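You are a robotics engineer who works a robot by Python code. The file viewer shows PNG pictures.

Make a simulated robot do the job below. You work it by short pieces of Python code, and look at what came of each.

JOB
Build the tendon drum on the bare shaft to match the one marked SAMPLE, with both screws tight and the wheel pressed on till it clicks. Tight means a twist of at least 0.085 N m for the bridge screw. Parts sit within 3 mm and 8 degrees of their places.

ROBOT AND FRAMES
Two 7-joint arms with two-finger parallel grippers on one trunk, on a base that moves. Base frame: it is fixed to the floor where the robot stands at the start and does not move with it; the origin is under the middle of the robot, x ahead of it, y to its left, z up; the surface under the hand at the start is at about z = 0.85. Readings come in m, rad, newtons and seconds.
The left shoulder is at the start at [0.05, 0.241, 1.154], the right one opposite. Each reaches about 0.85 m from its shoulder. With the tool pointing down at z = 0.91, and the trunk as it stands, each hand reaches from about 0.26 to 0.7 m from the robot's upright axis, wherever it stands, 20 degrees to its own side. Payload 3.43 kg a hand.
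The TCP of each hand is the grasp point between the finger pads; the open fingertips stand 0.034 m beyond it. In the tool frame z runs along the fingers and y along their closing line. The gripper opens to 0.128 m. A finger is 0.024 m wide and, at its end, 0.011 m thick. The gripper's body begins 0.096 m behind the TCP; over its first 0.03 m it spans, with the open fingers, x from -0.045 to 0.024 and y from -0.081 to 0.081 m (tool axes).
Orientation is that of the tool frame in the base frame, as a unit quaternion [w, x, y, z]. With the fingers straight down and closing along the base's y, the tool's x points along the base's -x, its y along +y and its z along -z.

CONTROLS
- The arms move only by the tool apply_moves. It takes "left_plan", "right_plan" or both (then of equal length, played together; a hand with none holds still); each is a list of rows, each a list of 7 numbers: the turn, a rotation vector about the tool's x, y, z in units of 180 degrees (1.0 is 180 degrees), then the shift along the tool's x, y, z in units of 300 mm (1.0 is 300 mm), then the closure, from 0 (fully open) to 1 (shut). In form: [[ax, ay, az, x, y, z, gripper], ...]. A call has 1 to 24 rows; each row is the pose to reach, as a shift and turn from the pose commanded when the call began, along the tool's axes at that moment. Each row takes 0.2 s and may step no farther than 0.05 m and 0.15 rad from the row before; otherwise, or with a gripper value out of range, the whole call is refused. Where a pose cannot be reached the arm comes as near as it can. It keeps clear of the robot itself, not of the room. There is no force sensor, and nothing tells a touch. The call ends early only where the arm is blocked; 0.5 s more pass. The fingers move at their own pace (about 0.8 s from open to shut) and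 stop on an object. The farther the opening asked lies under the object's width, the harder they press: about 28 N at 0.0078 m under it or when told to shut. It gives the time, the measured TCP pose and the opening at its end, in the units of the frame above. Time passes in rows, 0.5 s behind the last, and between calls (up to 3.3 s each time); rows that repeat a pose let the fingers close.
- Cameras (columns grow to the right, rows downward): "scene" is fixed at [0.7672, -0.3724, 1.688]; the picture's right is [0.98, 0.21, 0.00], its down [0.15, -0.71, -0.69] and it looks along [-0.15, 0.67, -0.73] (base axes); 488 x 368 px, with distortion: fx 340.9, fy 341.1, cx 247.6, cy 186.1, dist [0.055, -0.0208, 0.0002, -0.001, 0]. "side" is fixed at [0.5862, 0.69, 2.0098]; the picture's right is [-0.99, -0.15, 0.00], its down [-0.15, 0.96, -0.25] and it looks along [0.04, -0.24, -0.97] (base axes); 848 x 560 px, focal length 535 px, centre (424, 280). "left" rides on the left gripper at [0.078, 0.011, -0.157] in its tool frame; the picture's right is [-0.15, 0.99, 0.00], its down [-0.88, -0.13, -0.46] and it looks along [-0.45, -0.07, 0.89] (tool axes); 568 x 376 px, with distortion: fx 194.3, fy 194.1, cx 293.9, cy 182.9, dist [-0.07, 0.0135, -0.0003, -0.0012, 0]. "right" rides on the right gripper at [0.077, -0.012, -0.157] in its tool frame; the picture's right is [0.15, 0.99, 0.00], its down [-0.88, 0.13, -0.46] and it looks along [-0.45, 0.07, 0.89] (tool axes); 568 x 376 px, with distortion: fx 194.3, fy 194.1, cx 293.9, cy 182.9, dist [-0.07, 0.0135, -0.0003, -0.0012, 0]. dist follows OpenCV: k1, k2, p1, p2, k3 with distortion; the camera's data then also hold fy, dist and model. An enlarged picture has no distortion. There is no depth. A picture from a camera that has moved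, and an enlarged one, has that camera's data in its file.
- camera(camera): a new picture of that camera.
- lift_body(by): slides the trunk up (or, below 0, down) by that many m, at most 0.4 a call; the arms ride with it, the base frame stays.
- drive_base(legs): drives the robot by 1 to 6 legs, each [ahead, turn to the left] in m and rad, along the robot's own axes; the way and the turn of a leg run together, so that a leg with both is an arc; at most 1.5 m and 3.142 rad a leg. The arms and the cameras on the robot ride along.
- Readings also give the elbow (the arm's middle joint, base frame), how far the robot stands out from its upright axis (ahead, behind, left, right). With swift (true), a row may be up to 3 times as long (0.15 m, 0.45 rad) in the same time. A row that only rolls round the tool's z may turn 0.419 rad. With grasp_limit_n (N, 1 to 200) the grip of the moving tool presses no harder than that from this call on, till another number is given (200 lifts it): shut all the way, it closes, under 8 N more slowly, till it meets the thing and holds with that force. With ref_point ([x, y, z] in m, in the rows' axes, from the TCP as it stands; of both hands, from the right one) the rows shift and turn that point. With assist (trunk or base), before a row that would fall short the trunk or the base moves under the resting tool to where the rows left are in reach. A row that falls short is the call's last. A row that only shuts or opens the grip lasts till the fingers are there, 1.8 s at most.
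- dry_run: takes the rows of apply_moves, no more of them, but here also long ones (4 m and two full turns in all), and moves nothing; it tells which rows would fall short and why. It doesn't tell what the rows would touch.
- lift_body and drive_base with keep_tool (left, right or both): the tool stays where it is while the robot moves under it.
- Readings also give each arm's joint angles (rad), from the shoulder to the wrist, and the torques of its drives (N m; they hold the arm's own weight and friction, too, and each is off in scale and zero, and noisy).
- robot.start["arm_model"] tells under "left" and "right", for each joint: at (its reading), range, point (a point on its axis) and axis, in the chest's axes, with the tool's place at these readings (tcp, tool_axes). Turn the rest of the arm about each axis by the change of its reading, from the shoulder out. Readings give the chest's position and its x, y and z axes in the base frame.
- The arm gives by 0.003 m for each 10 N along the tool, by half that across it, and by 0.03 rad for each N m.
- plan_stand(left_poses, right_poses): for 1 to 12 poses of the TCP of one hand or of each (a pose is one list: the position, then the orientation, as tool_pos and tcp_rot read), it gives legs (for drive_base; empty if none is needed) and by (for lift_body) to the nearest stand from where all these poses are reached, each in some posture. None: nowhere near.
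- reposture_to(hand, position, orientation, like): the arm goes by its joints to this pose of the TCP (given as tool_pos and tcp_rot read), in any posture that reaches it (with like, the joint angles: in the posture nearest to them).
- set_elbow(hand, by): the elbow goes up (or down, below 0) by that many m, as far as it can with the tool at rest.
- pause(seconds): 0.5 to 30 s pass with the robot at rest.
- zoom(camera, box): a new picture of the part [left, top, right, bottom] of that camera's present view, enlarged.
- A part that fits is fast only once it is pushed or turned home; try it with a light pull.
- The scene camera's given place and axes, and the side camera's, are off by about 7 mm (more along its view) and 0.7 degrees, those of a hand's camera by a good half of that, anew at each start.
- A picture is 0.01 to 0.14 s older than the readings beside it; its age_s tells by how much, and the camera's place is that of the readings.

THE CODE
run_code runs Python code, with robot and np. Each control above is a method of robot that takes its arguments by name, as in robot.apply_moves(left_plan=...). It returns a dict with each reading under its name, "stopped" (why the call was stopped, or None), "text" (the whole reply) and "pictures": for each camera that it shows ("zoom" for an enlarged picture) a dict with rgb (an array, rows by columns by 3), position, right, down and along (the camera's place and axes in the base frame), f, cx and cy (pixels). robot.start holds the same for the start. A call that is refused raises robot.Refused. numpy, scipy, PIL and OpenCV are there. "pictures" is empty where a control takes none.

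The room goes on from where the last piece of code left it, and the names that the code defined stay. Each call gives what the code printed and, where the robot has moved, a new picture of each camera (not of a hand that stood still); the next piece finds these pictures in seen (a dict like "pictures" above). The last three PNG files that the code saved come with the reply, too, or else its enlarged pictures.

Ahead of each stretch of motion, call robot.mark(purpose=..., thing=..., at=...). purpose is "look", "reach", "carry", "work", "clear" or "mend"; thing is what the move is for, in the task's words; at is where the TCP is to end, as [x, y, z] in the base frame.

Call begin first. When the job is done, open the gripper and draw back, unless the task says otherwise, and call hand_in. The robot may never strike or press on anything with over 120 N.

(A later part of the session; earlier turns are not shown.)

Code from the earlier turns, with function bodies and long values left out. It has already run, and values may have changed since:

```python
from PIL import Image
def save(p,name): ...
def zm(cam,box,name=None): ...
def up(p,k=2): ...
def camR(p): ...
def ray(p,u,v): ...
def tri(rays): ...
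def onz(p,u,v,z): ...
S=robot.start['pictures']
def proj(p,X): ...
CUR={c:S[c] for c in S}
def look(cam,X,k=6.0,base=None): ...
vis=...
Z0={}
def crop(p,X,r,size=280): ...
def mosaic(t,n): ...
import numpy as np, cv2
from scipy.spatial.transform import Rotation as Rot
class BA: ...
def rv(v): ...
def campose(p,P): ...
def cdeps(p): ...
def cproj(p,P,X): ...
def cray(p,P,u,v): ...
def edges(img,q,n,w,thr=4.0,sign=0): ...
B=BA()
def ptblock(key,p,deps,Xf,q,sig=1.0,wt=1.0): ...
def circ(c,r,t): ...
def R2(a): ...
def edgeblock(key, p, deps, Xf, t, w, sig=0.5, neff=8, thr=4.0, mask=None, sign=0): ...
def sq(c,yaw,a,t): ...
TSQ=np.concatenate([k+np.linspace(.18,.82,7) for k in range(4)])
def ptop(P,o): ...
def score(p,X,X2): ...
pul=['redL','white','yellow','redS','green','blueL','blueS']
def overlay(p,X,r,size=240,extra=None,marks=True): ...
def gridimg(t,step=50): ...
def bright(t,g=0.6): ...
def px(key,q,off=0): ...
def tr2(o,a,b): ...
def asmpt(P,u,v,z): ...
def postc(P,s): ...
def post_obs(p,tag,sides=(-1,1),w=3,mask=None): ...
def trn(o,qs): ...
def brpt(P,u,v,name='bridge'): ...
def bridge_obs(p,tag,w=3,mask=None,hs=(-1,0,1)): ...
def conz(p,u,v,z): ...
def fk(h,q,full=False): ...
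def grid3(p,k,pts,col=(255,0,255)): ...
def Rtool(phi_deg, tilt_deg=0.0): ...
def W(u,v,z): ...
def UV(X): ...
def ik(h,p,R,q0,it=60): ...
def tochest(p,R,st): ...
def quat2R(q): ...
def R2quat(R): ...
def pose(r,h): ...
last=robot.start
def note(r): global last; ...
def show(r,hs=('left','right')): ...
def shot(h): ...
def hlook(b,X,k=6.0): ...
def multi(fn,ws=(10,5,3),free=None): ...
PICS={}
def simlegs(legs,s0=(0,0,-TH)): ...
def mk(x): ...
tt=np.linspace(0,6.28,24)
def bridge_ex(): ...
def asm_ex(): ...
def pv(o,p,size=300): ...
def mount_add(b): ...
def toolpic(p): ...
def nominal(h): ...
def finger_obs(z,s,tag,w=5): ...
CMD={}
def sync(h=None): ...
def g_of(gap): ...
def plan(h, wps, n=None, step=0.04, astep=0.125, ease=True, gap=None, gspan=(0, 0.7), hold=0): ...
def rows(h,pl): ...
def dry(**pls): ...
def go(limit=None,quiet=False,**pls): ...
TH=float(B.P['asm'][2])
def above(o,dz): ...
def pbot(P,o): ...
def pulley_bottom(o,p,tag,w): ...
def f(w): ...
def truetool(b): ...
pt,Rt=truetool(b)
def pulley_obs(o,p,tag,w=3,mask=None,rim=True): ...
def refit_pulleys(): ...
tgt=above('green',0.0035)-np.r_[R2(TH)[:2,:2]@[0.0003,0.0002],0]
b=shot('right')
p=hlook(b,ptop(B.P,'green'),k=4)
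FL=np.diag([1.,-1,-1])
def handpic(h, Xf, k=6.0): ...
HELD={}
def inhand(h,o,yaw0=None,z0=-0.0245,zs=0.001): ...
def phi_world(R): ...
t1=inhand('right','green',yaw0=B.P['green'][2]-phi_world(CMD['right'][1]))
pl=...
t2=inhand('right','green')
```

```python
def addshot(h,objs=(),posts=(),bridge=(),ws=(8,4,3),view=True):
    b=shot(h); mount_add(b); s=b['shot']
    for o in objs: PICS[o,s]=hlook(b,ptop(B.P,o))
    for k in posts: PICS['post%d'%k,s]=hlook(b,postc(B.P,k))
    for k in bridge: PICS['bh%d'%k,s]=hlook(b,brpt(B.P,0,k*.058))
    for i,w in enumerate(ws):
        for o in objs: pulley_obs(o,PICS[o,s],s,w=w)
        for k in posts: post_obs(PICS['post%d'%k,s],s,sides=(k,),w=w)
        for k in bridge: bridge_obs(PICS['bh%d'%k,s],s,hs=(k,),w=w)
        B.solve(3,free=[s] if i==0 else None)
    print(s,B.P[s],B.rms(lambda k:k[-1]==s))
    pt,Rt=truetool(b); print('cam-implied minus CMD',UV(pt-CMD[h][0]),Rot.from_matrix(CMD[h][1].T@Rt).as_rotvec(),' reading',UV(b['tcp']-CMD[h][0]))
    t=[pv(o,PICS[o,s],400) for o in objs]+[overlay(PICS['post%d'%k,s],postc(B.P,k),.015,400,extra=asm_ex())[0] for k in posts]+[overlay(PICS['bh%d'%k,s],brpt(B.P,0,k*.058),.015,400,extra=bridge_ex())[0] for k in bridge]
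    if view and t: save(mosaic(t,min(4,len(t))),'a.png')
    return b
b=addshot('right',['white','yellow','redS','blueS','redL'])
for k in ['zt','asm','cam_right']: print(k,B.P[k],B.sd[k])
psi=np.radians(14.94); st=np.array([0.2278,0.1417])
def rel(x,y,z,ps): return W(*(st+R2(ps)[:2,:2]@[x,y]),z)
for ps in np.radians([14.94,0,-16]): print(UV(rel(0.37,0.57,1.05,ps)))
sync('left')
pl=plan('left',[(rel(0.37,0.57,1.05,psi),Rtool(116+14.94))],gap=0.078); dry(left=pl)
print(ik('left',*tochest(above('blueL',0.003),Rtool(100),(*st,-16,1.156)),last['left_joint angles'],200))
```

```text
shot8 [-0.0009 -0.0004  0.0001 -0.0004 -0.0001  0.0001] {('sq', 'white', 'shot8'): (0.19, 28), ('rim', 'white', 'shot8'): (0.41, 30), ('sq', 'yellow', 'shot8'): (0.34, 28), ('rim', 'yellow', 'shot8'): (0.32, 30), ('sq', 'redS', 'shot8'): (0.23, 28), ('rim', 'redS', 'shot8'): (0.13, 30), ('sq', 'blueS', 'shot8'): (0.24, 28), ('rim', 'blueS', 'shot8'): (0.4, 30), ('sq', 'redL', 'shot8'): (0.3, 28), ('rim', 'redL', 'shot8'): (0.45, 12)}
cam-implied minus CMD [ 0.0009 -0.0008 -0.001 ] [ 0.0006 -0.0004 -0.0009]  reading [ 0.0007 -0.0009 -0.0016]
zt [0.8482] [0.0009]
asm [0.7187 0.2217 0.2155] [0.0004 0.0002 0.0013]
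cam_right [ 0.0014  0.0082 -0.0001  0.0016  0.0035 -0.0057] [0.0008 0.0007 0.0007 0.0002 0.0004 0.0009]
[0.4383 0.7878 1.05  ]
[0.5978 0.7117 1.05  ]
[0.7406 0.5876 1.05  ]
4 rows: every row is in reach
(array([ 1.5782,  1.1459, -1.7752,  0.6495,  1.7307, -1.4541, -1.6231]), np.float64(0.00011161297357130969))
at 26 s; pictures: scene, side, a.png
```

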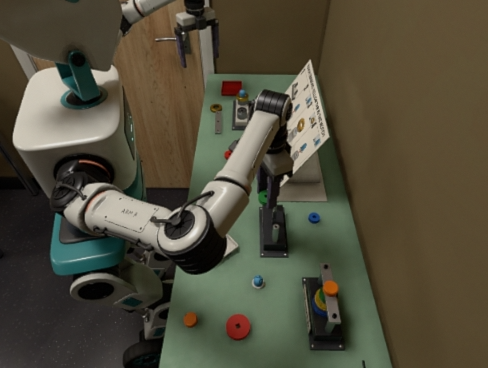

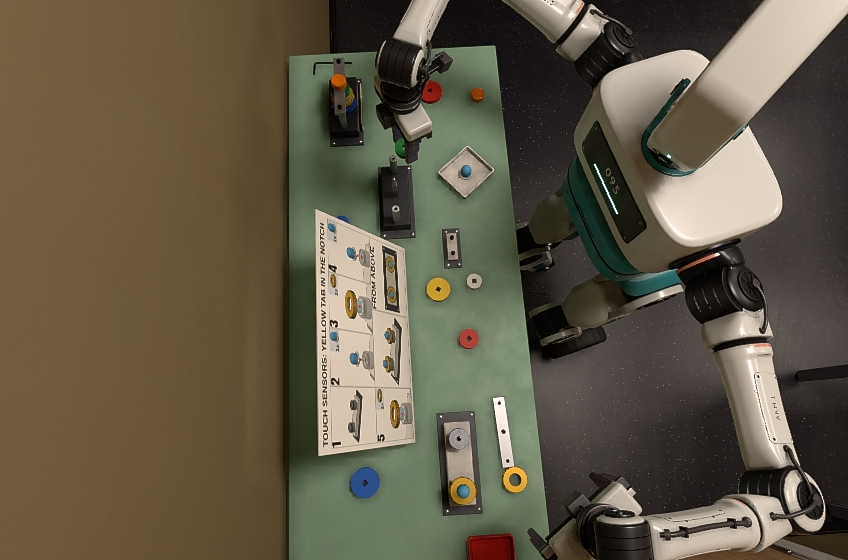

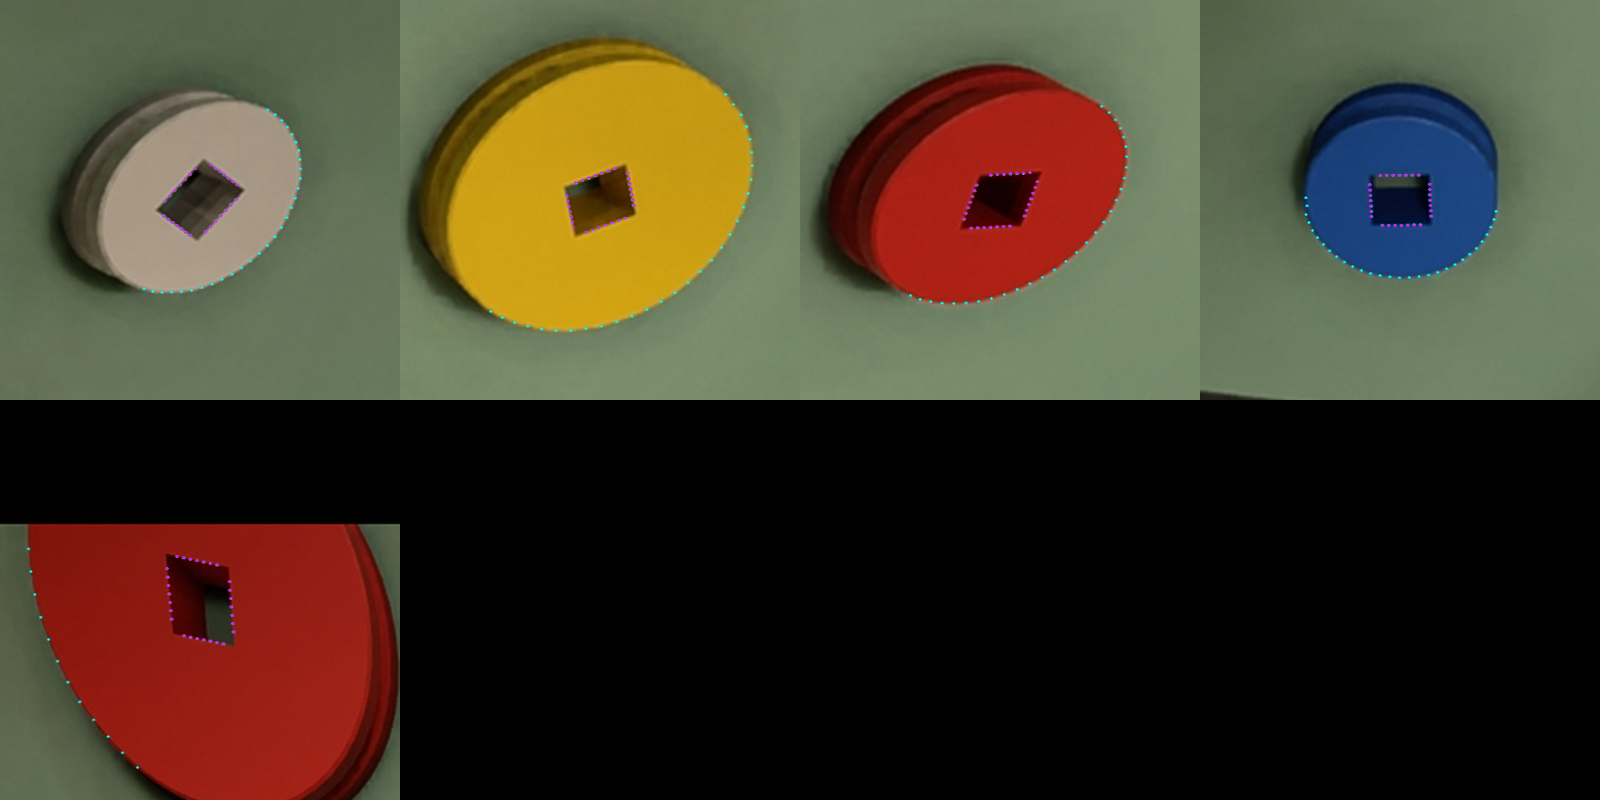

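```python
robot.mark(purpose='reach',thing='large blue pulley',at=above('blueL',0.003).tolist())
pl=plan('left',[(rel(0.35,0.58,1.05,psi),Rtool(116+14.94))],gap=0.078)
r=go(left=pl)
r=note(robot.drive_base(legs=[[0.0,-np.radians(31)]])); show(r)
print(UV([*r['robot x, y, heading'][:2],0]),np.degrees(r['robot x, y, heading'][2]-TH), UV(r['chest position']))
```

```text
t 27.1 stopped None
left uvz [0.4154 0.7931 1.0495] phi 130.81 zaxis [-0.0058 -0.0058 -1.    ] gap 0.0773 
   q [1.955, 1.541, -1.543, 1.506, 1.56, -1.988, -1.157] tau [5.97, -4.13, 5.47, 0.96, -0.1, -0.18, 0.01]
   err [-0.001   0.0008 -0.0005] [ 0.0082 -0.0006  0.0022]
t 29.4 stopped None
left uvz [0.7254 0.6032 1.0495] phi 99.92 zaxis [-0.0014 -0.0014 -1.    ] gap 0.0773 
   q [1.953, 1.545, -1.539, 1.515, 1.559, -1.984, -1.154] tau [6.0, -3.24, 5.7, 0.92, -0.07, -0.06, -0.07]
right uvz [ 0.5917 -0.2088  1.0689] phi 173.95 zaxis [ 0.  0. -1.] gap 0.0409 
   q [2.025, 0.841, -1.689, 1.744, -1.236, 1.737, -2.402] tau [12.46, -1.96, 6.09, -1.83, 0.05, -0.05, 0.09]
[0.2279 0.1427 0.    ] -15.791649749349638 [0.2277 0.1418 1.1541]
at 29 s; pictures: scene, right, left, side
```

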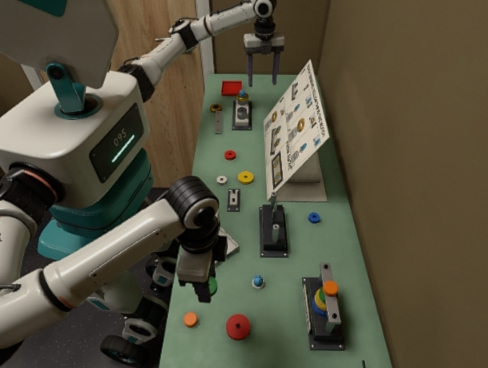

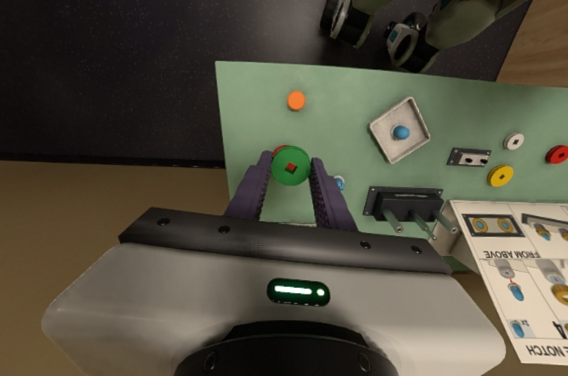

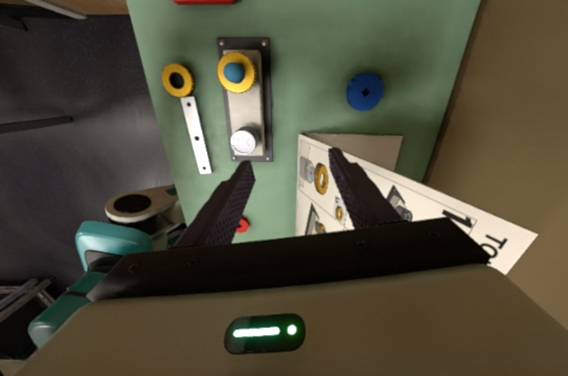

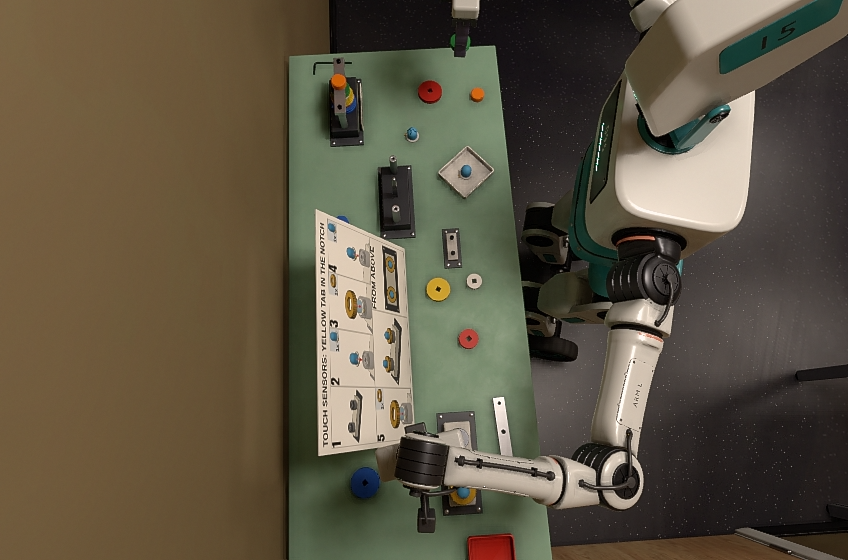

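```python
sync()
bL=addshot('left',['blueL'],bridge=(-1,0,1))
for n,q,a,c in(('top left',(537.5,236),(310,60),(319,456)),('bot left',(300,133.5),(263,121),(415,443))):
    X,e=tri([cray(bL,B.P,*q),cray(S['scene'],B.P,*a),cray(S['side'],B.P,*c)]); print(n,UV(X),np.round(e,4))
print('foot',UV(conz(bL,403,135.5,0.851)))
Image.open('a.png').save('b.png')
bR=addshot('right',['white','yellow'],posts=(-1,1))
for k in ['zt','asm','post','cam_left','cam_right','blueL']: print(k,B.P[k],B.sd[k])
print(UV(ptop(B.P,'blueL')))
```

```text
shot9 [ 0.0001 -0.0006  0.0001  0.0005  0.0001 -0.0002] {('sq', 'blueL', 'shot9'): (0.19, 28), ('rim', 'blueL', 'shot9'): (0.61, 30), ('bh', -1, 'shot9'): (0.27, 20), ('bh', 0, 'shot9'): (0.37, 20), ('bh', 1, 'shot9'): (0.41, 20)}
cam-implied minus CMD [0.0003 0.0003 0.0002] [-0.0014 -0.0004  0.0015]  reading [0. 0. 0.]
top left [0.8881 0.5974 1.1123] [0.0013 0.0014 0.0012]
bot left [0.7381 0.5992 0.8531] [0.0022 0.0027 0.0008]
foot [0.9301 0.5998 0.851 ]
shot10 [-0.0001  0.0012 -0.0006 -0.0005  0.0002 -0.0004] {('sq', 'white', 'shot10'): (0.31, 28), ('rim', 'white', 'shot10'): (0.23, 30), ('sq', 'yellow', 'shot10'): (0.17, 28), ('rim', 'yellow', 'shot10'): (0.36, 30), ('post', -1, 'shot10'): (1.11, 30), ('post', 1, 'shot10'): (0.92, 32)}
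cam-implied minus CMD [ 0.0006  0.0006 -0.0004] [ 0.0004 -0.0009 -0.0009]  reading [0. 0. 0.]
zt [0.8483] [0.0009]
asm [0.7188 0.2217 0.2161] [0.0003 0.0002 0.0011]
post [0.1037 0.058  0.0078] [0.0003 0.     0.    ]
cam_left [ 0.001  -0.002   0.0049  0.0036  0.0012  0.0082] [0.001  0.0009 0.0007 0.0002 0.0004 0.0008]
cam_right [ 0.002   0.0084 -0.0004  0.0016  0.0036 -0.0057] [0.0007 0.0006 0.0006 0.0002 0.0004 0.0008]
blueL [0.6812 0.8349 0.8853 0.0288] [0.0003 0.0004 0.0158 0.0001]
[0.844  0.6698 0.86  ]
at 29 s; pictures: b.png, a.png
```

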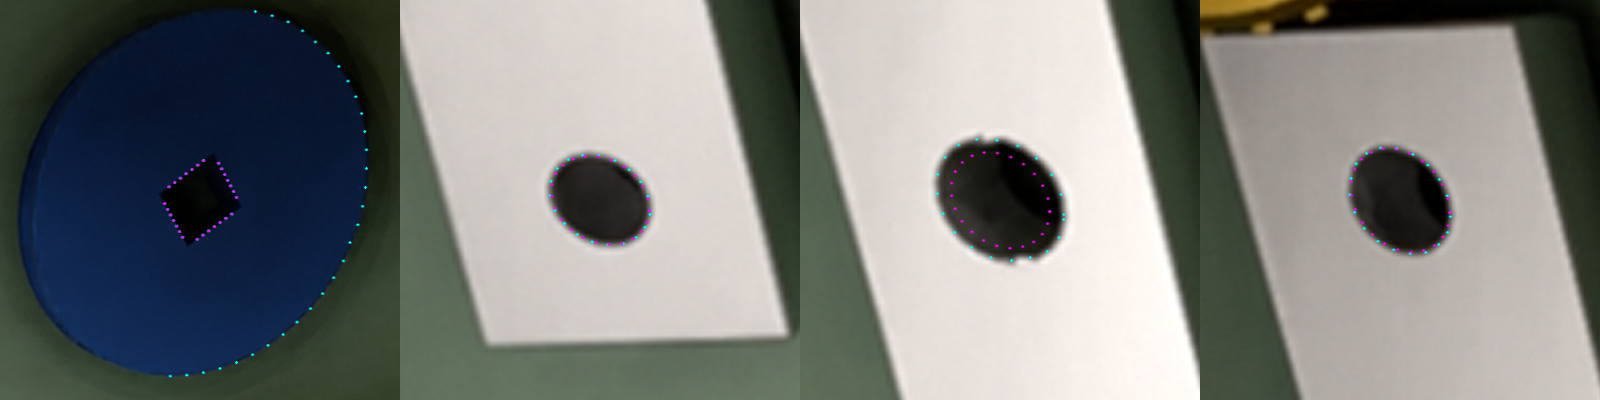

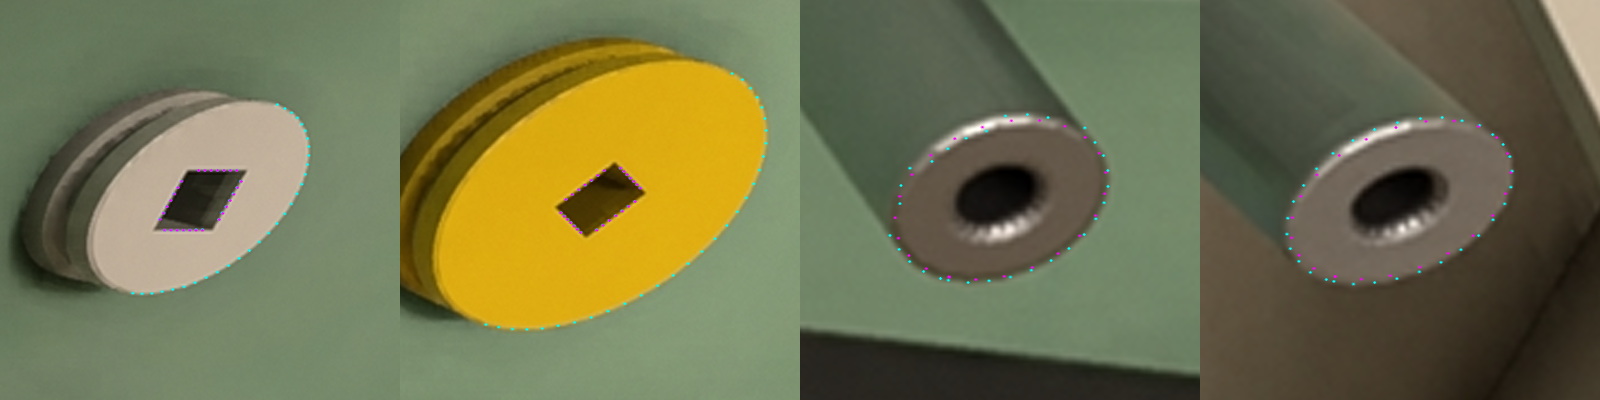

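```python
def resync(b):
    pt,Rt=truetool(b); h=b['cam']; pr,Rr=b['tcp'],b['Rt']
    CMD[h]=(0.75*pt+0.25*pr,Rot.from_matrix([Rt,Rr]).mean([0.75,0.25]).as_matrix())
resync(bL); resync(bR)
tgt=above('blueL',0.003)
pl=plan('left',[(W(0.775,0.668,1.02),Rtool(100)),(W(0.836,0.674,0.96),Rtool(100)),(above('blueL',0.025),Rtool(100)),(tgt,Rtool(100))],step=0.03)
dry(left=pl); print(np.array([UV(p[0]) for p in pl]).round(3))
robot.mark(purpose='reach',thing='large blue pulley',at=tgt.tolist())
r=go(left=pl)
if not r['stopped']:
    b=addshot('left',['blueL'],ws=(12,5,3))
    pt,Rt=truetool(b); print('pulley in tool',Rt.T@(ptop(B.P,'blueL')-pt))
```

```text
11 rows: every row is in reach
[[0.731 0.613 1.048]
 [0.742 0.633 1.043]
 [0.757 0.654 1.033]
 [0.773 0.667 1.021]
 [0.792 0.672 1.007]
 [0.816 0.674 0.988]
 [0.833 0.674 0.967]
 [0.84  0.672 0.943]
 [0.844 0.67  0.915]
 [0.844 0.67  0.895]
 [0.844 0.67  0.885]]
t 31.9 stopped None
left uvz [0.8436 0.6683 0.8839] phi 99.92 zaxis [-0.0028  0.0001 -1.    ] gap 0.0773 
   q [1.492, 1.161, -1.6, 0.675, 1.63, -1.485, -1.609] tau [10.48, 2.98, 3.57, 0.49, -0.09, -0.02, 0.0]
   err [-0.0004 -0.0015 -0.0014] [0.0028 0.0005 0.0015]
shot11 [ 0.0002 -0.0001 -0.      0.0003  0.0003 -0.0004] {('sq', 'blueL', 'shot11'): (0.27, 28), ('rim', 'blueL', 'shot11'): (0.79, 30)}
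cam-implied minus CMD [ 0.0003 -0.001  -0.0008] [0.0017 0.0002 0.0028]  reading [-0.0004 -0.0015 -0.0014]
pulley in tool [ 0.0008 -0.0004  0.0241]
at 32 s; pictures: scene, left, side, a.png
```

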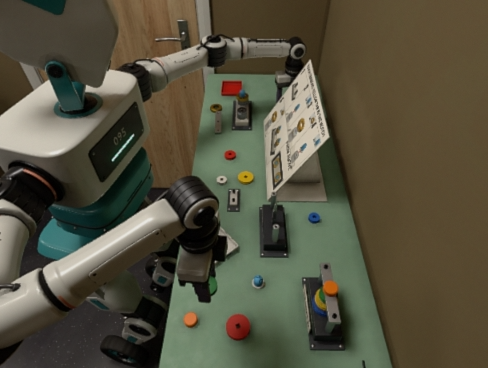

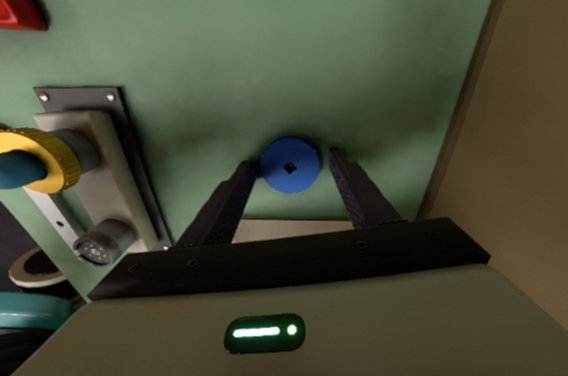

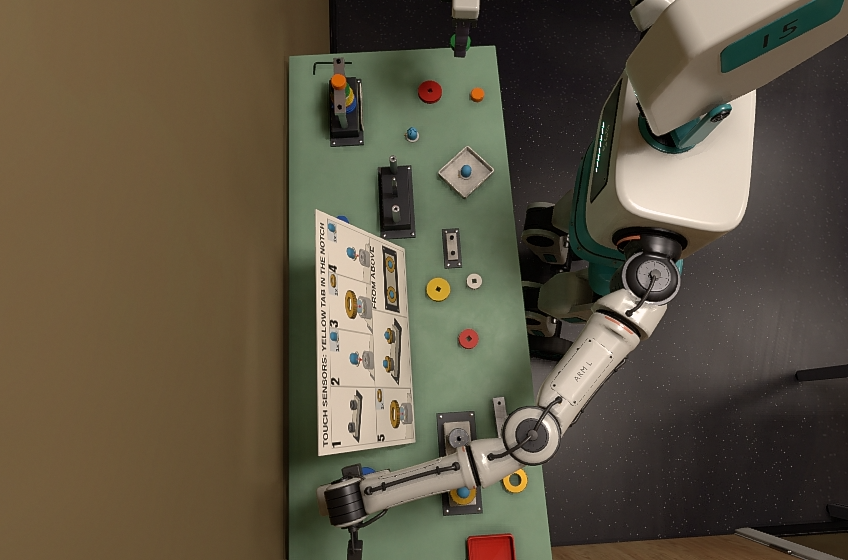

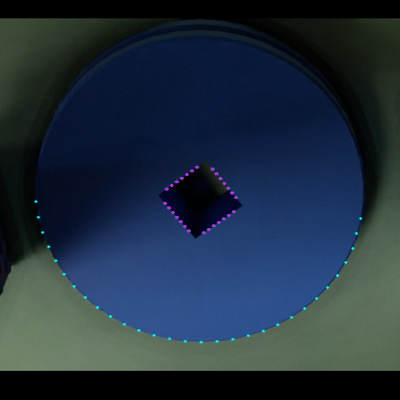

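```python
resync(b)
r=go(left=[(*CMD['left'],1.0)],limit=15)
CUR['left']=shot('left')
t1=inhand('left','blueL',yaw0=B.P['blueL'][2]-phi_world(CMD['left'][1]))
save(t1,'a.png')
print('dome',UV(tri([cray(S['scene'],B.P,243.5,93),cray(S['side'],B.P,464,491)])[0]))
def shaft_ex(a=0.0098,zs=(0.0412,0.1005)):
    e=[sq(asmpt(B.P,0,0,z),B.P['asm'][2],a,np.linspace(0,4,33)) for z in zs]
    return np.vstack(e+[circ(asmpt(B.P,0,0,0.1277),.0028,tt)])
zr=hlook(bR,asmpt(B.P,0,0,0.09)); PICS['shaft','shot10']=zr
ims=[overlay(dict(p,rgb=bright(p['rgb'],0.55)),asmpt(B.P,0,0,0.09),0.04,600,extra=shaft_ex(),marks=False)[0] for p in(zr,PICS['asm','shot2'],Z0['shaft','scene'],Z0['shaft','side'])]
save(mosaic(ims,2),'b.png')
```

```text
t 33.5 stopped None
left uvz [0.8424 0.6691 0.8856] phi 99.92 zaxis [-0.0014  0.0014 -1.    ] gap 0.0569 
   q [1.492, 1.161, -1.599, 0.672, 1.63, -1.485, -1.613] tau [10.32, 2.61, 3.64, -0.05, 0.04, -0.04, -0.06]
   err [-0.0018  0.0004  0.0013] [-0.0009  0.0014 -0.001 ]
held_blueL [  0.3657  -0.0119 -24.1356] -61.55 [0.0002 0.0001 0.0004 0.0176] {('hs', 'blueL'): (0.14, 28), ('hr', 'blueL'): (0.16, 30)}
dome [0.6529 0.6896 0.9237]
at 34 s; pictures: scene, left, side, a.png, b.png
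```

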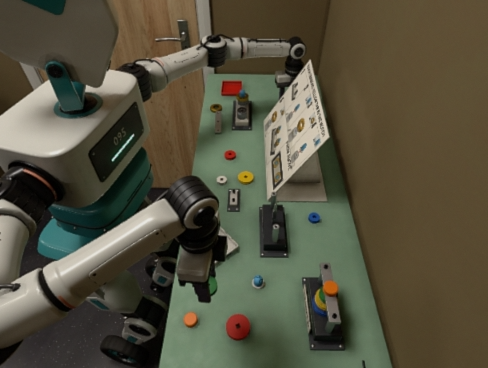

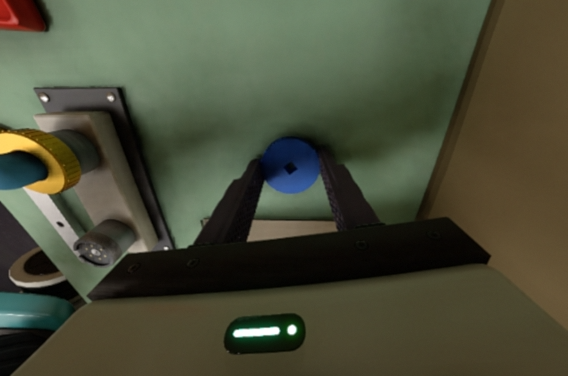

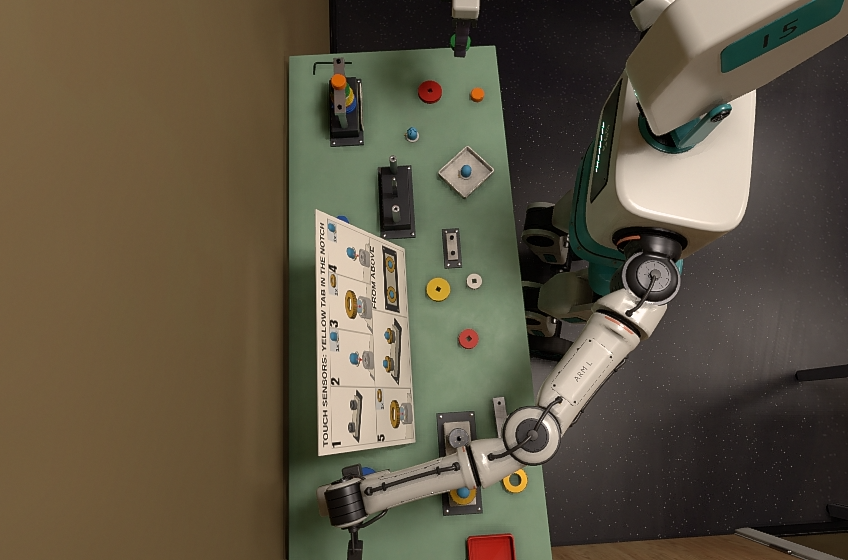

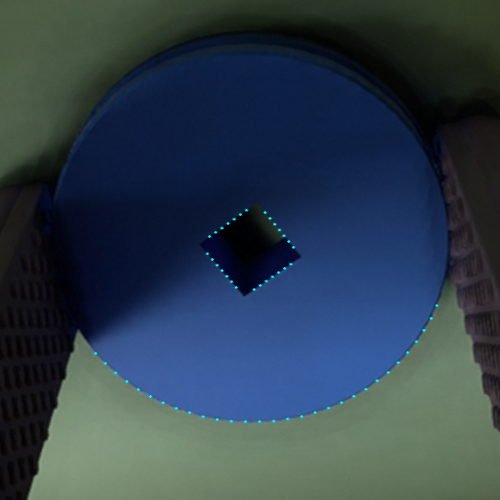

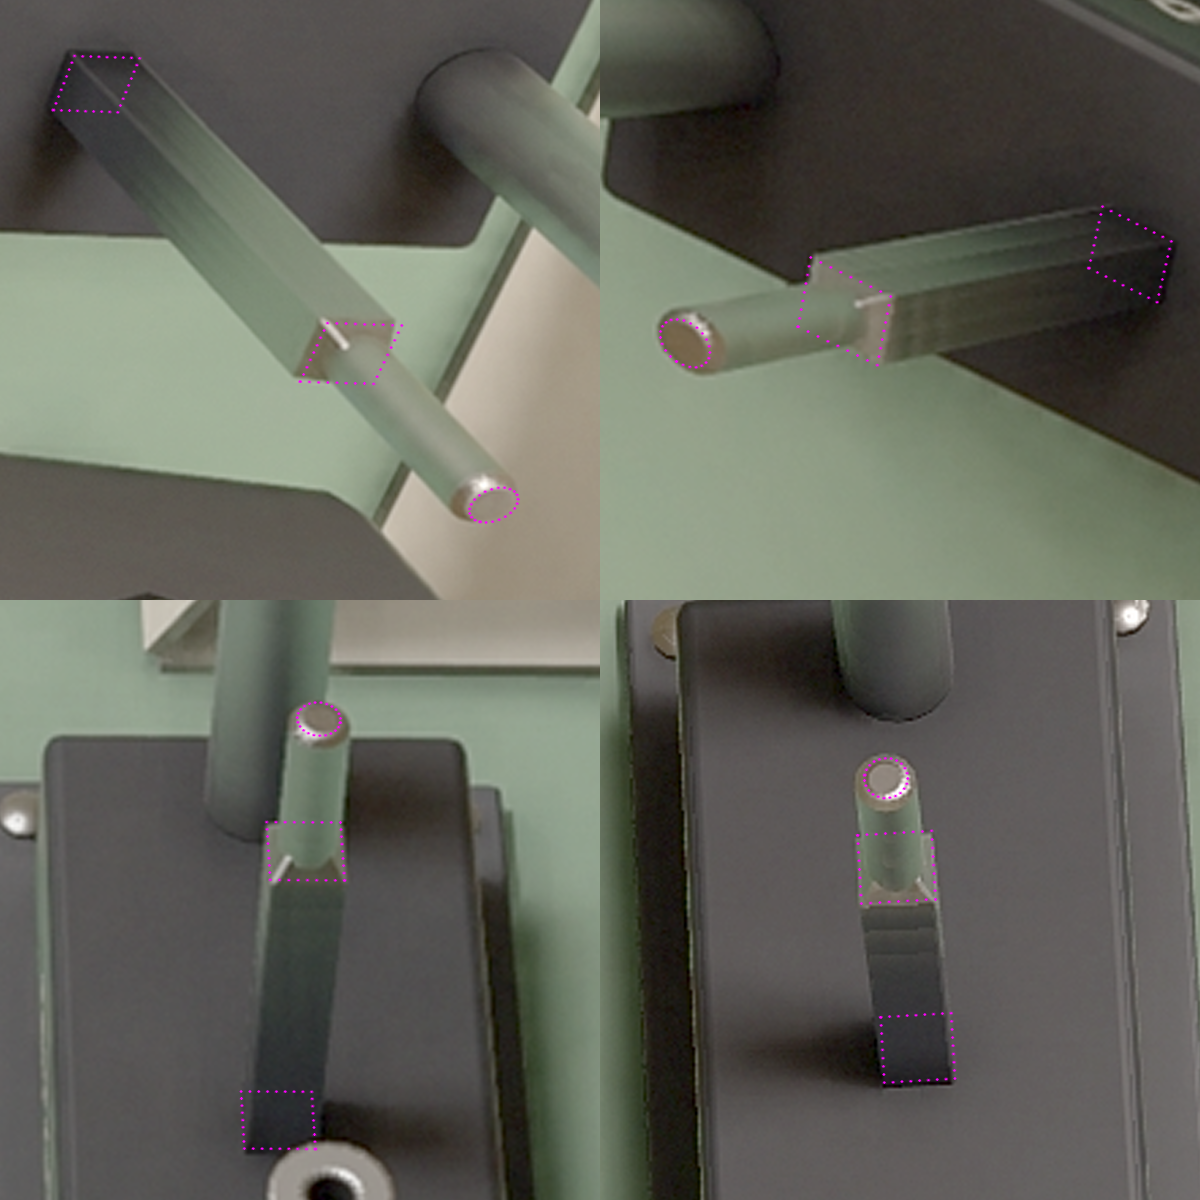

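```python
def silpts(p,P,c,r,side,z):
    o,_=campose(p,P); d=o[:2]-c[:2]; D=np.linalg.norm(d); a=np.arctan2(d[1],d[0])+side*np.arccos(r/D)
    return np.c_[np.full(len(z),c[0]+r*np.cos(a)),np.full(len(z),c[1]+r*np.sin(a)),z]
B.add('shaft',[0.010,0.040,0.0995,0.0],[.0003,.001,.001,.03])   # side, foot z, top z, yaw offset
B.P['post'][2]=0.008; B.prior['post']=(np.array([0.103,0.058,0.008]),np.array([.003,.0003,.0002])); B.prior['tip']=(np.array([0.127,0.004]),np.array([.003,.0002]))
def post_obs(p,tag,sides=(-1,1),w=3,mask=None,zr=(0.07,0.1)):
    oc,_=campose(p,B.P)
    for s in sides:
        c=postc(B.P,s); a=np.arctan2(c[1]-oc[1],c[0]-oc[0])
        edgeblock(('post',s,tag),p,['asm','post','zt'],lambda P,t,s=s:circ(postc(P,s)-[0,0,0.0005],P['post'][2],t),a+np.linspace(-1.5,1.5,24),w,mask=mask,sig=0.7)
        if zr:
          for e in(-1,1):
            edgeblock(('psil',s,e,tag),p,['asm','post','zt'],lambda P,t,s=s,e=e:silpts(p,P,postc(P,s),P['post'][2],e,P['zt'][0]+t),np.linspace(*zr,14),w,mask=mask,sig=0.7,neff=4)
def tip_obs(p,tag,w=3,square=True,mask=None):
    oc,_=campose(p,B.P); c=asmpt(B.P,0,0,0); a=np.arctan2(c[1]-oc[1],c[0]-oc[0])
    for e in(-1,1):
        edgeblock(('tsil',e,tag),p,['asm','tip','zt'],lambda P,t,e=e:silpts(p,P,asmpt(P,0,0,0),P['tip'][1],e,P['zt'][0]+t),np.linspace(.114,.124,8),w,sig=0.7,neff=4,mask=mask)
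    if square:
        cs=[sq(asmpt(B.P,0,0,0),B.P['asm'][2],0.01,np.array([float(k)]))[0] for k in range(4)]
        an=[(np.arctan2(x[1]-oc[1],x[0]-oc[0])-a+np.pi)%(2*np.pi)-np.pi for x in cs]
        for k in(int(np.argmin(an)),int(np.argmax(an))):
            def X(P,t,k=k):
                q=sq(asmpt(P,0,0,0),P['asm'][2]+P['shaft'][3],P['shaft'][0],np.array([float(k)]))[0]
                return np.c_[np.full(len(t),q[0]),np.full(len(t),q[1]),P['zt'][0]+t]
            edgeblock(('ssil',k,tag),p,['asm','shaft','zt'],X,np.linspace(.045,.096,24),w,sig=0.7,neff=5,thr=3,mask=mask)
AP={'scene':Z0['shaft','scene'],'side':Z0['shaft','side'],'shot2':PICS['asm','shot2']}
for it in range(3):
    for tag,p in AP.items(): post_obs(p,tag,w=2.5); tip_obs(p,tag,w=2.5)
    for s in(-1,1): post_obs(PICS['post%d'%s,'shot10'],'shot10',sides=(s,),w=2.5)
    tip_obs(zr,'shot10',w=2.5)
    B.solve(3)
for k in ['zt','asm','post','tip','shaft']: print(k,B.P[k],B.sd[k])
print(B.rms(lambda k:k[0] in('post','psil','tsil','ssil')))
def shaft_ex():
    e=[sq(asmpt(B.P,0,0,z),B.P['asm'][2],B.P['shaft'][0],np.linspace(0,4,33)) for z in B.P['shaft'][1:3]]
    return np.vstack(e+[circ(asmpt(B.P,0,0,B.P['tip'][0]),.0025,tt)])
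ims=[overlay(dict(p,rgb=bright(p['rgb'],0.55)),asmpt(B.P,0,0,0.09),0.04,600,extra=shaft_ex())[0] for p in(zr,PICS['asm','shot2'],Z0['shaft','scene'],Z0['shaft','side'])]
save(mosaic(ims,2),'b.png')
```

```text
zt [0.8486] [0.0009]
asm [0.7188 0.2217 0.2147] [0.0003 0.0002 0.0008]
post [0.1039 0.058  0.0079] [0.0003 0.     0.    ]
tip [0.127 0.004] [0.003 0.   ]
shaft [0.01   0.04   0.0995 0.0109] [0.0001 0.001  0.001  0.0132]
{('post', -1, 'scene'): (0.44, 24), ('post', 1, 'scene'): (0.93, 24), ('post', -1, 'side'): (1.48, 24), ('post', 1, 'side'): (1.14, 24), ('post', -1, 'shot2'): (0.67, 24), ('post', 1, 'shot2'): (1.08, 24), ('post', -1, 'shot10'): (0.21, 24), ('post', 1, 'shot10'): (0.25, 24), ('psil', -1, -1, 'scene'): (0.46, 13), ('psil', -1, 1, 'scene'): (0.89, 14), ('psil', 1, -1, 'scene'): (0.57, 13), ('psil', 1, 1, 'scene'): (0.88, 14), ('tsil', -1, 'scene'): (0.14, 8), ('tsil', 1, 'scene'): (0.58, 8), ('ssil', 0, 'scene'): (0.24, 24), ('ssil', 2, 'scene'): (0.26, 6), ('psil', -1, -1, 'side'): (0.15, 13), ('psil', -1, 1, 'side'): (0.85, 13), ('psil', 1, -1, 'side'): (1.21, 8), ('psil', 1, 1, 'side'): (0.85, 13), ('tsil', -1, 'side'): (0.38, 8), ('tsil', 1, 'side'): (0.27, 7), ('ssil', 3, 'side'): (1.87, 24), ('ssil', 1, 'side'): (0.2, 23), ('psil', -1, -1, 'shot2'): (0.08, 14), ('psil', -1, 1, 'shot2'): (0.36, 13), ('psil', 1, -1, 'shot2'): (1.29, 13), ('psil', 1, 1, 'shot2'): (0.78, 14), ('tsil', -1, 'shot2'): (0.2, 8), ('tsil', 1, 'shot2'): (0.32, 7), ('ssil', 3, 'shot2'): (0.81, 24), ('ssil', 1, 'shot2'): (0.56, 16), ('psil', -1, -1, 'shot10'): (0.48, 14), ('psil', -1, 1, 'shot10'): (0.12, 13), ('psil', 1, -1, 'shot10'): (1.08, 14), ('psil', 1, 1, 'shot10'): (0.35, 14), ('tsil', -1, 'shot10'): (0.69, 8), ('tsil', 1, 'shot10'): (0.24, 7), ('ssil', 0, 'shot10'):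 (0.11, 21), ('ssil', 2, 'shot10'): (1.12, 24)}
at 34 s; pictures: b.png
```

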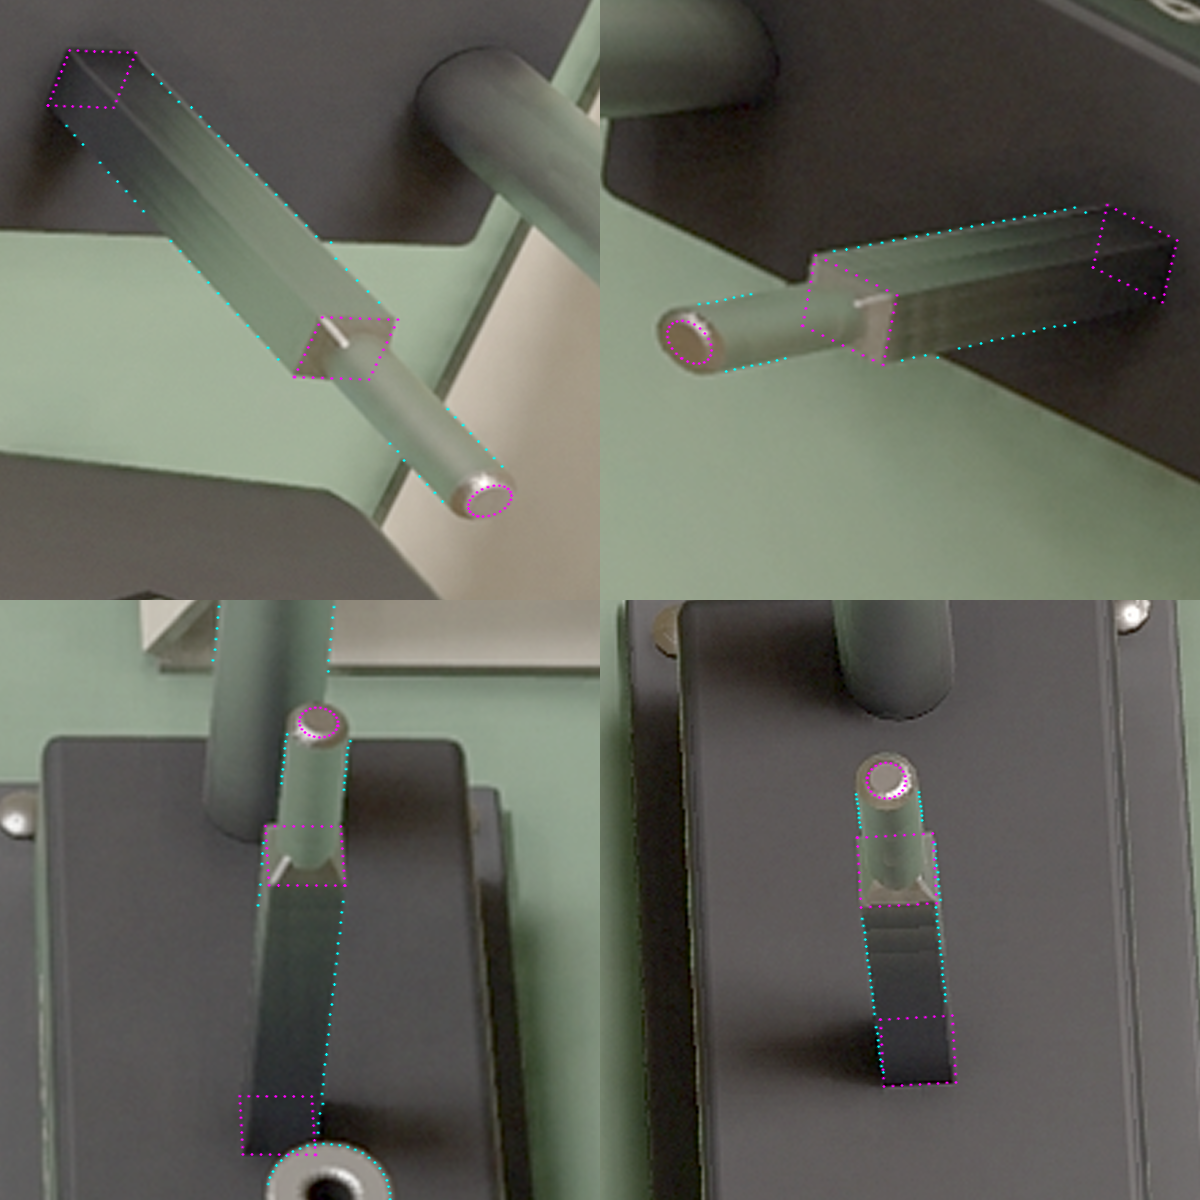

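```python
TH=float(B.P['asm'][2]); B.P['tip'][0]=0.1277; B.prior['tip']=(B.P['tip'].copy(),B.prior['tip'][1])
PH=0.012
def tool_for(h,zbot,phi_near):
    # tool pose that puts the held pulley on the shaft axis with its underside zbot above the bench
    H=HELD[h]; phi=-np.degrees(H[3]); phi+=90*np.round((phi_near-phi)/90)
    R=Rtool(phi); c=asmpt(B.P,0,0,zbot+PH)
    return c-R@(FL@H[:3]),R
hov=tool_for('left',0.1277+0.008,150)
pl=plan('left',[(W(0.840,0.673,0.935),Rtool(100)),(W(0.775,0.668,0.995),Rtool(102)),(W(0.68,0.57,1.02),Rtool(115)),(W(0.665,0.33,1.03),Rtool(137)),(W(0.715,0.13,1.035),hov[1]),hov],step=0.042)
print(len(pl)); print(np.array([UV(p[0]) for p in pl]).round(3))
dry(left=pl[:24]); dry(left=[pl[i] for i in range(3,len(pl),3)]+[pl[-1],(*tool_for('left',0.04,150),1.0)])
```

```text
24
[[0.843 0.671 0.898]
 [0.841 0.673 0.925]
 [0.829 0.673 0.956]
 [0.798 0.672 0.982]
 [0.769 0.666 0.997]
 [0.74  0.649 1.007]
 [0.71  0.622 1.013]
 [0.687 0.59  1.018]
 [0.677 0.557 1.021]
 [0.672 0.523 1.023]
 [0.668 0.487 1.025]
 [0.666 0.45  1.026]
 [0.665 0.413 1.028]
 [0.664 0.376 1.029]
 [0.665 0.339 1.03 ]
 [0.667 0.304 1.031]
 [0.672 0.269 1.032]
 [0.68  0.233 1.033]
 [0.691 0.197 1.034]
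 [0.703 0.163 1.035]
 [0.715 0.129 1.035]
 [0.73  0.097 1.03 ]
 [0.743 0.074 1.024]
 [0.75  0.063 1.02 ]]
24 rows: every row is in reach
9 rows: every row is in reach
at 34 s; pictures: scene, side
```

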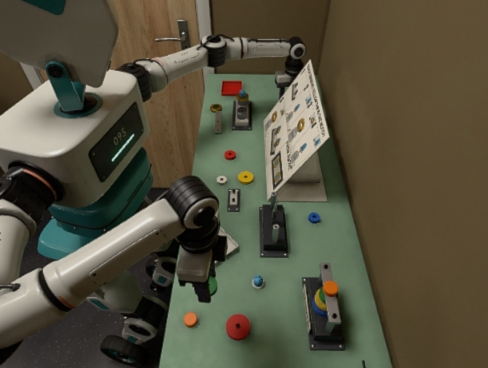

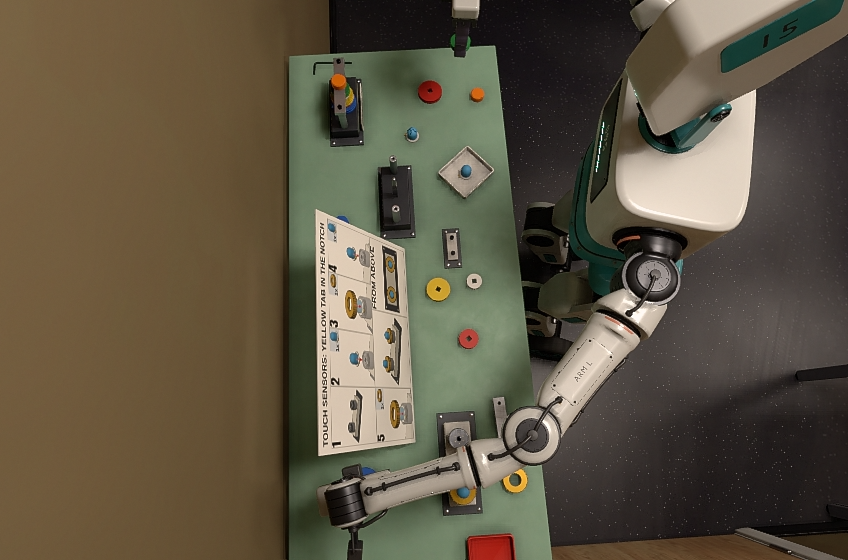

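```python
robot.mark(purpose='carry',thing='large blue pulley',at=tool_for('left',0.04,150)[0].tolist())
r=go(left=pl)
b=shot('left')
t1=inhand('left','blueL')
z=hlook(b,asmpt(B.P,0,0.0,0.11),k=3)
save(np.hstack([t1,overlay(dict(z,rgb=bright(z['rgb'])),asmpt(B.P,0,0,0.11),0.08,500,extra=asm_ex())[0]]),'a.png')
bR=shot('right'); CUR['scene']['cam']='scene'
X=asmpt(B.P,0,0,0.135)
save(mosaic([overlay(p,X,0.045,500,extra=asm_ex())[0] for p in(hlook(bR,X),look('scene',X),look('side',X))],3),'b.png')
```

```text
t 38.8 stopped None
left uvz [0.7472 0.0644 1.0219] phi 151.38 zaxis [ 0.0021  0.0056 -1.    ] gap 0.0569 
   q [1.817, 0.278, -1.618, 1.281, 1.789, -1.66, 0.785] tau [15.85, 2.35, 5.67, -0.54, -0.07, -0.03, -0.03]
   err [-0.0027  0.0011  0.0015] [-0.0059  0.0008  0.0031]
held_blueL [ -0.0237   0.0483 -24.7089] -61.46 [0.0002 0.0001 0.0004 0.0177] {('hs', 'blueL'): (0.17, 28), ('hr', 'blueL'): (0.56, 30)}
at 39 s; pictures: scene, left, side, a.png, b.png
```

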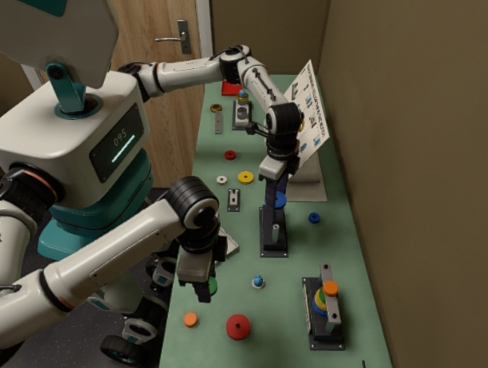

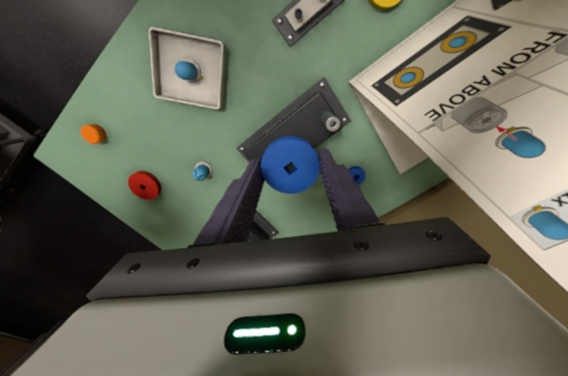

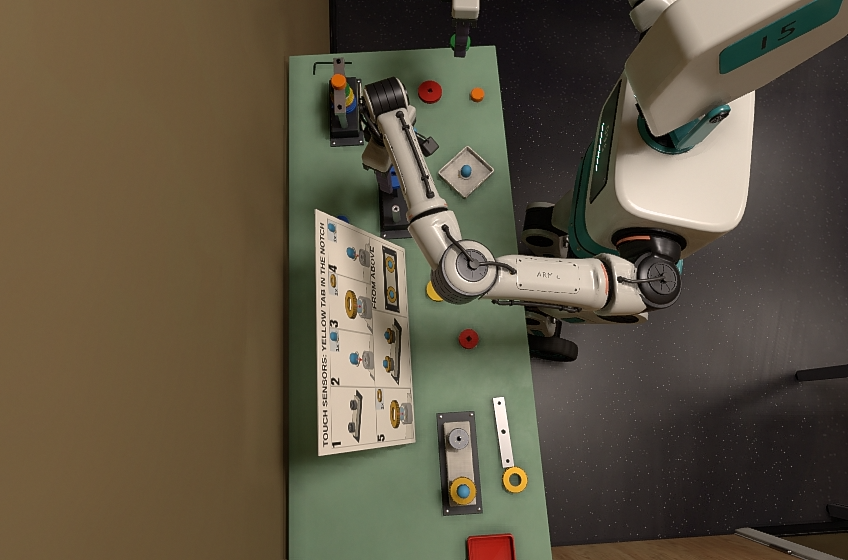

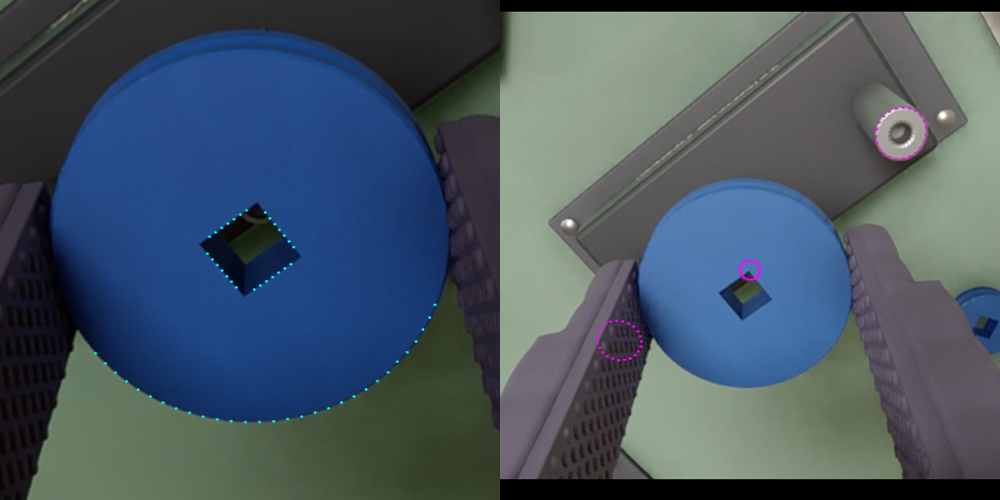

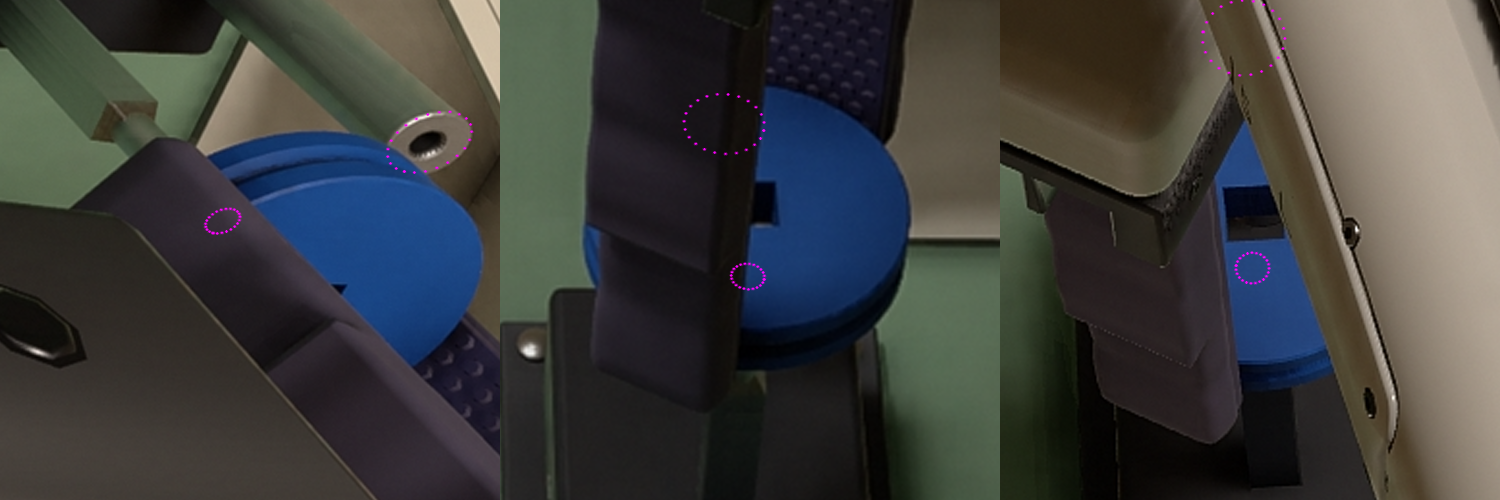

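```python
for n in B.P:
    if n.startswith('shot'): B.prior[n]=(np.zeros(6),np.array([.0012]*3+[.0006]*3))
_shot=shot
def shot(h):
    p=_shot(h); B.prior[p['shot']]=(np.zeros(6),np.array([.0012]*3+[.0006]*3)); return p
HELD['left']=np.array([0.00027,0.00003,-0.0242,np.radians(-61.5)])
b=addshot('left',['redL'],posts=(1,))
def held_world(b,H=None):
    pt,Rt=truetool(b); H=HELD[b['cam']] if H is None else H
    return pt+Rt@(FL@H[:3]),phi_world(Rt)+H[3],Rt
def report(b):
    c,yaw,Rt=held_world(b); cb=c+Rt[:,2]*PH
    print('pulley bottom - axis (u,v), height',(UV(cb-asmpt(B.P,0,0,0))*1000).round(2),'yaw',round((np.degrees(yaw-TH)+45)%90-45,2),'tool z',UV(Rt[:,2]))
report(b); print(B.sd[b['shot']])
c,yaw,_=held_world(b)
ex=np.vstack([sq(c,yaw,.0105,np.linspace(0,4,25)),circ(c-[0,0,.0005],B.P['blueL'][3],np.linspace(0,6.28,60))])
bR=addshot('right',['white','yellow'],view=False)
PX=[hlook(bR,c),look('scene',c),look('side',c)]
save(mosaic([overlay(dict(p,rgb=bright(p['rgb'])),c,0.033,530,extra=ex)[0] for p in PX],3),'b.png')
```

```text
shot15 [ 0.0008  0.0001 -0.0006  0.0002 -0.     -0.0001] {('sq', 'redL', 'shot15'): (0.18, 28), ('rim', 'redL', 'shot15'): (0.2, 30), ('post', 1, 'shot15'): (1.69, 22), ('psil', 1, -1, 'shot15'): (0.17, 14), ('psil', 1, 1, 'shot15'): (1.92, 13)}
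cam-implied minus CMD [-0.0015 -0.0004  0.0021] [-0.0058  0.0001  0.0018]  reading [-0.0027  0.0011  0.0015]
pulley bottom - axis (u,v), height [ -1.33  -0.33 137.82] yaw -0.05 tool z [ 0.0027  0.0052 -1.    ]
[0.001  0.0011 0.0007 0.0003 0.0003 0.0004]
shot16 [-0.0004  0.0009 -0.0002 -0.0002  0.0003 -0.    ] {('sq', 'white', 'shot16'): (0.29, 28), ('rim', 'white', 'shot16'): (0.3, 30), ('sq', 'yellow', 'shot16'): (0.2, 28), ('rim', 'yellow', 'shot16'): (0.4, 30)}
cam-implied minus CMD [ 0.0003 -0.      0.0002] [-0.     -0.0001 -0.0003]  reading [-0.0007 -0.0006  0.0001]
at 39 s; pictures: a.png, b.png
```

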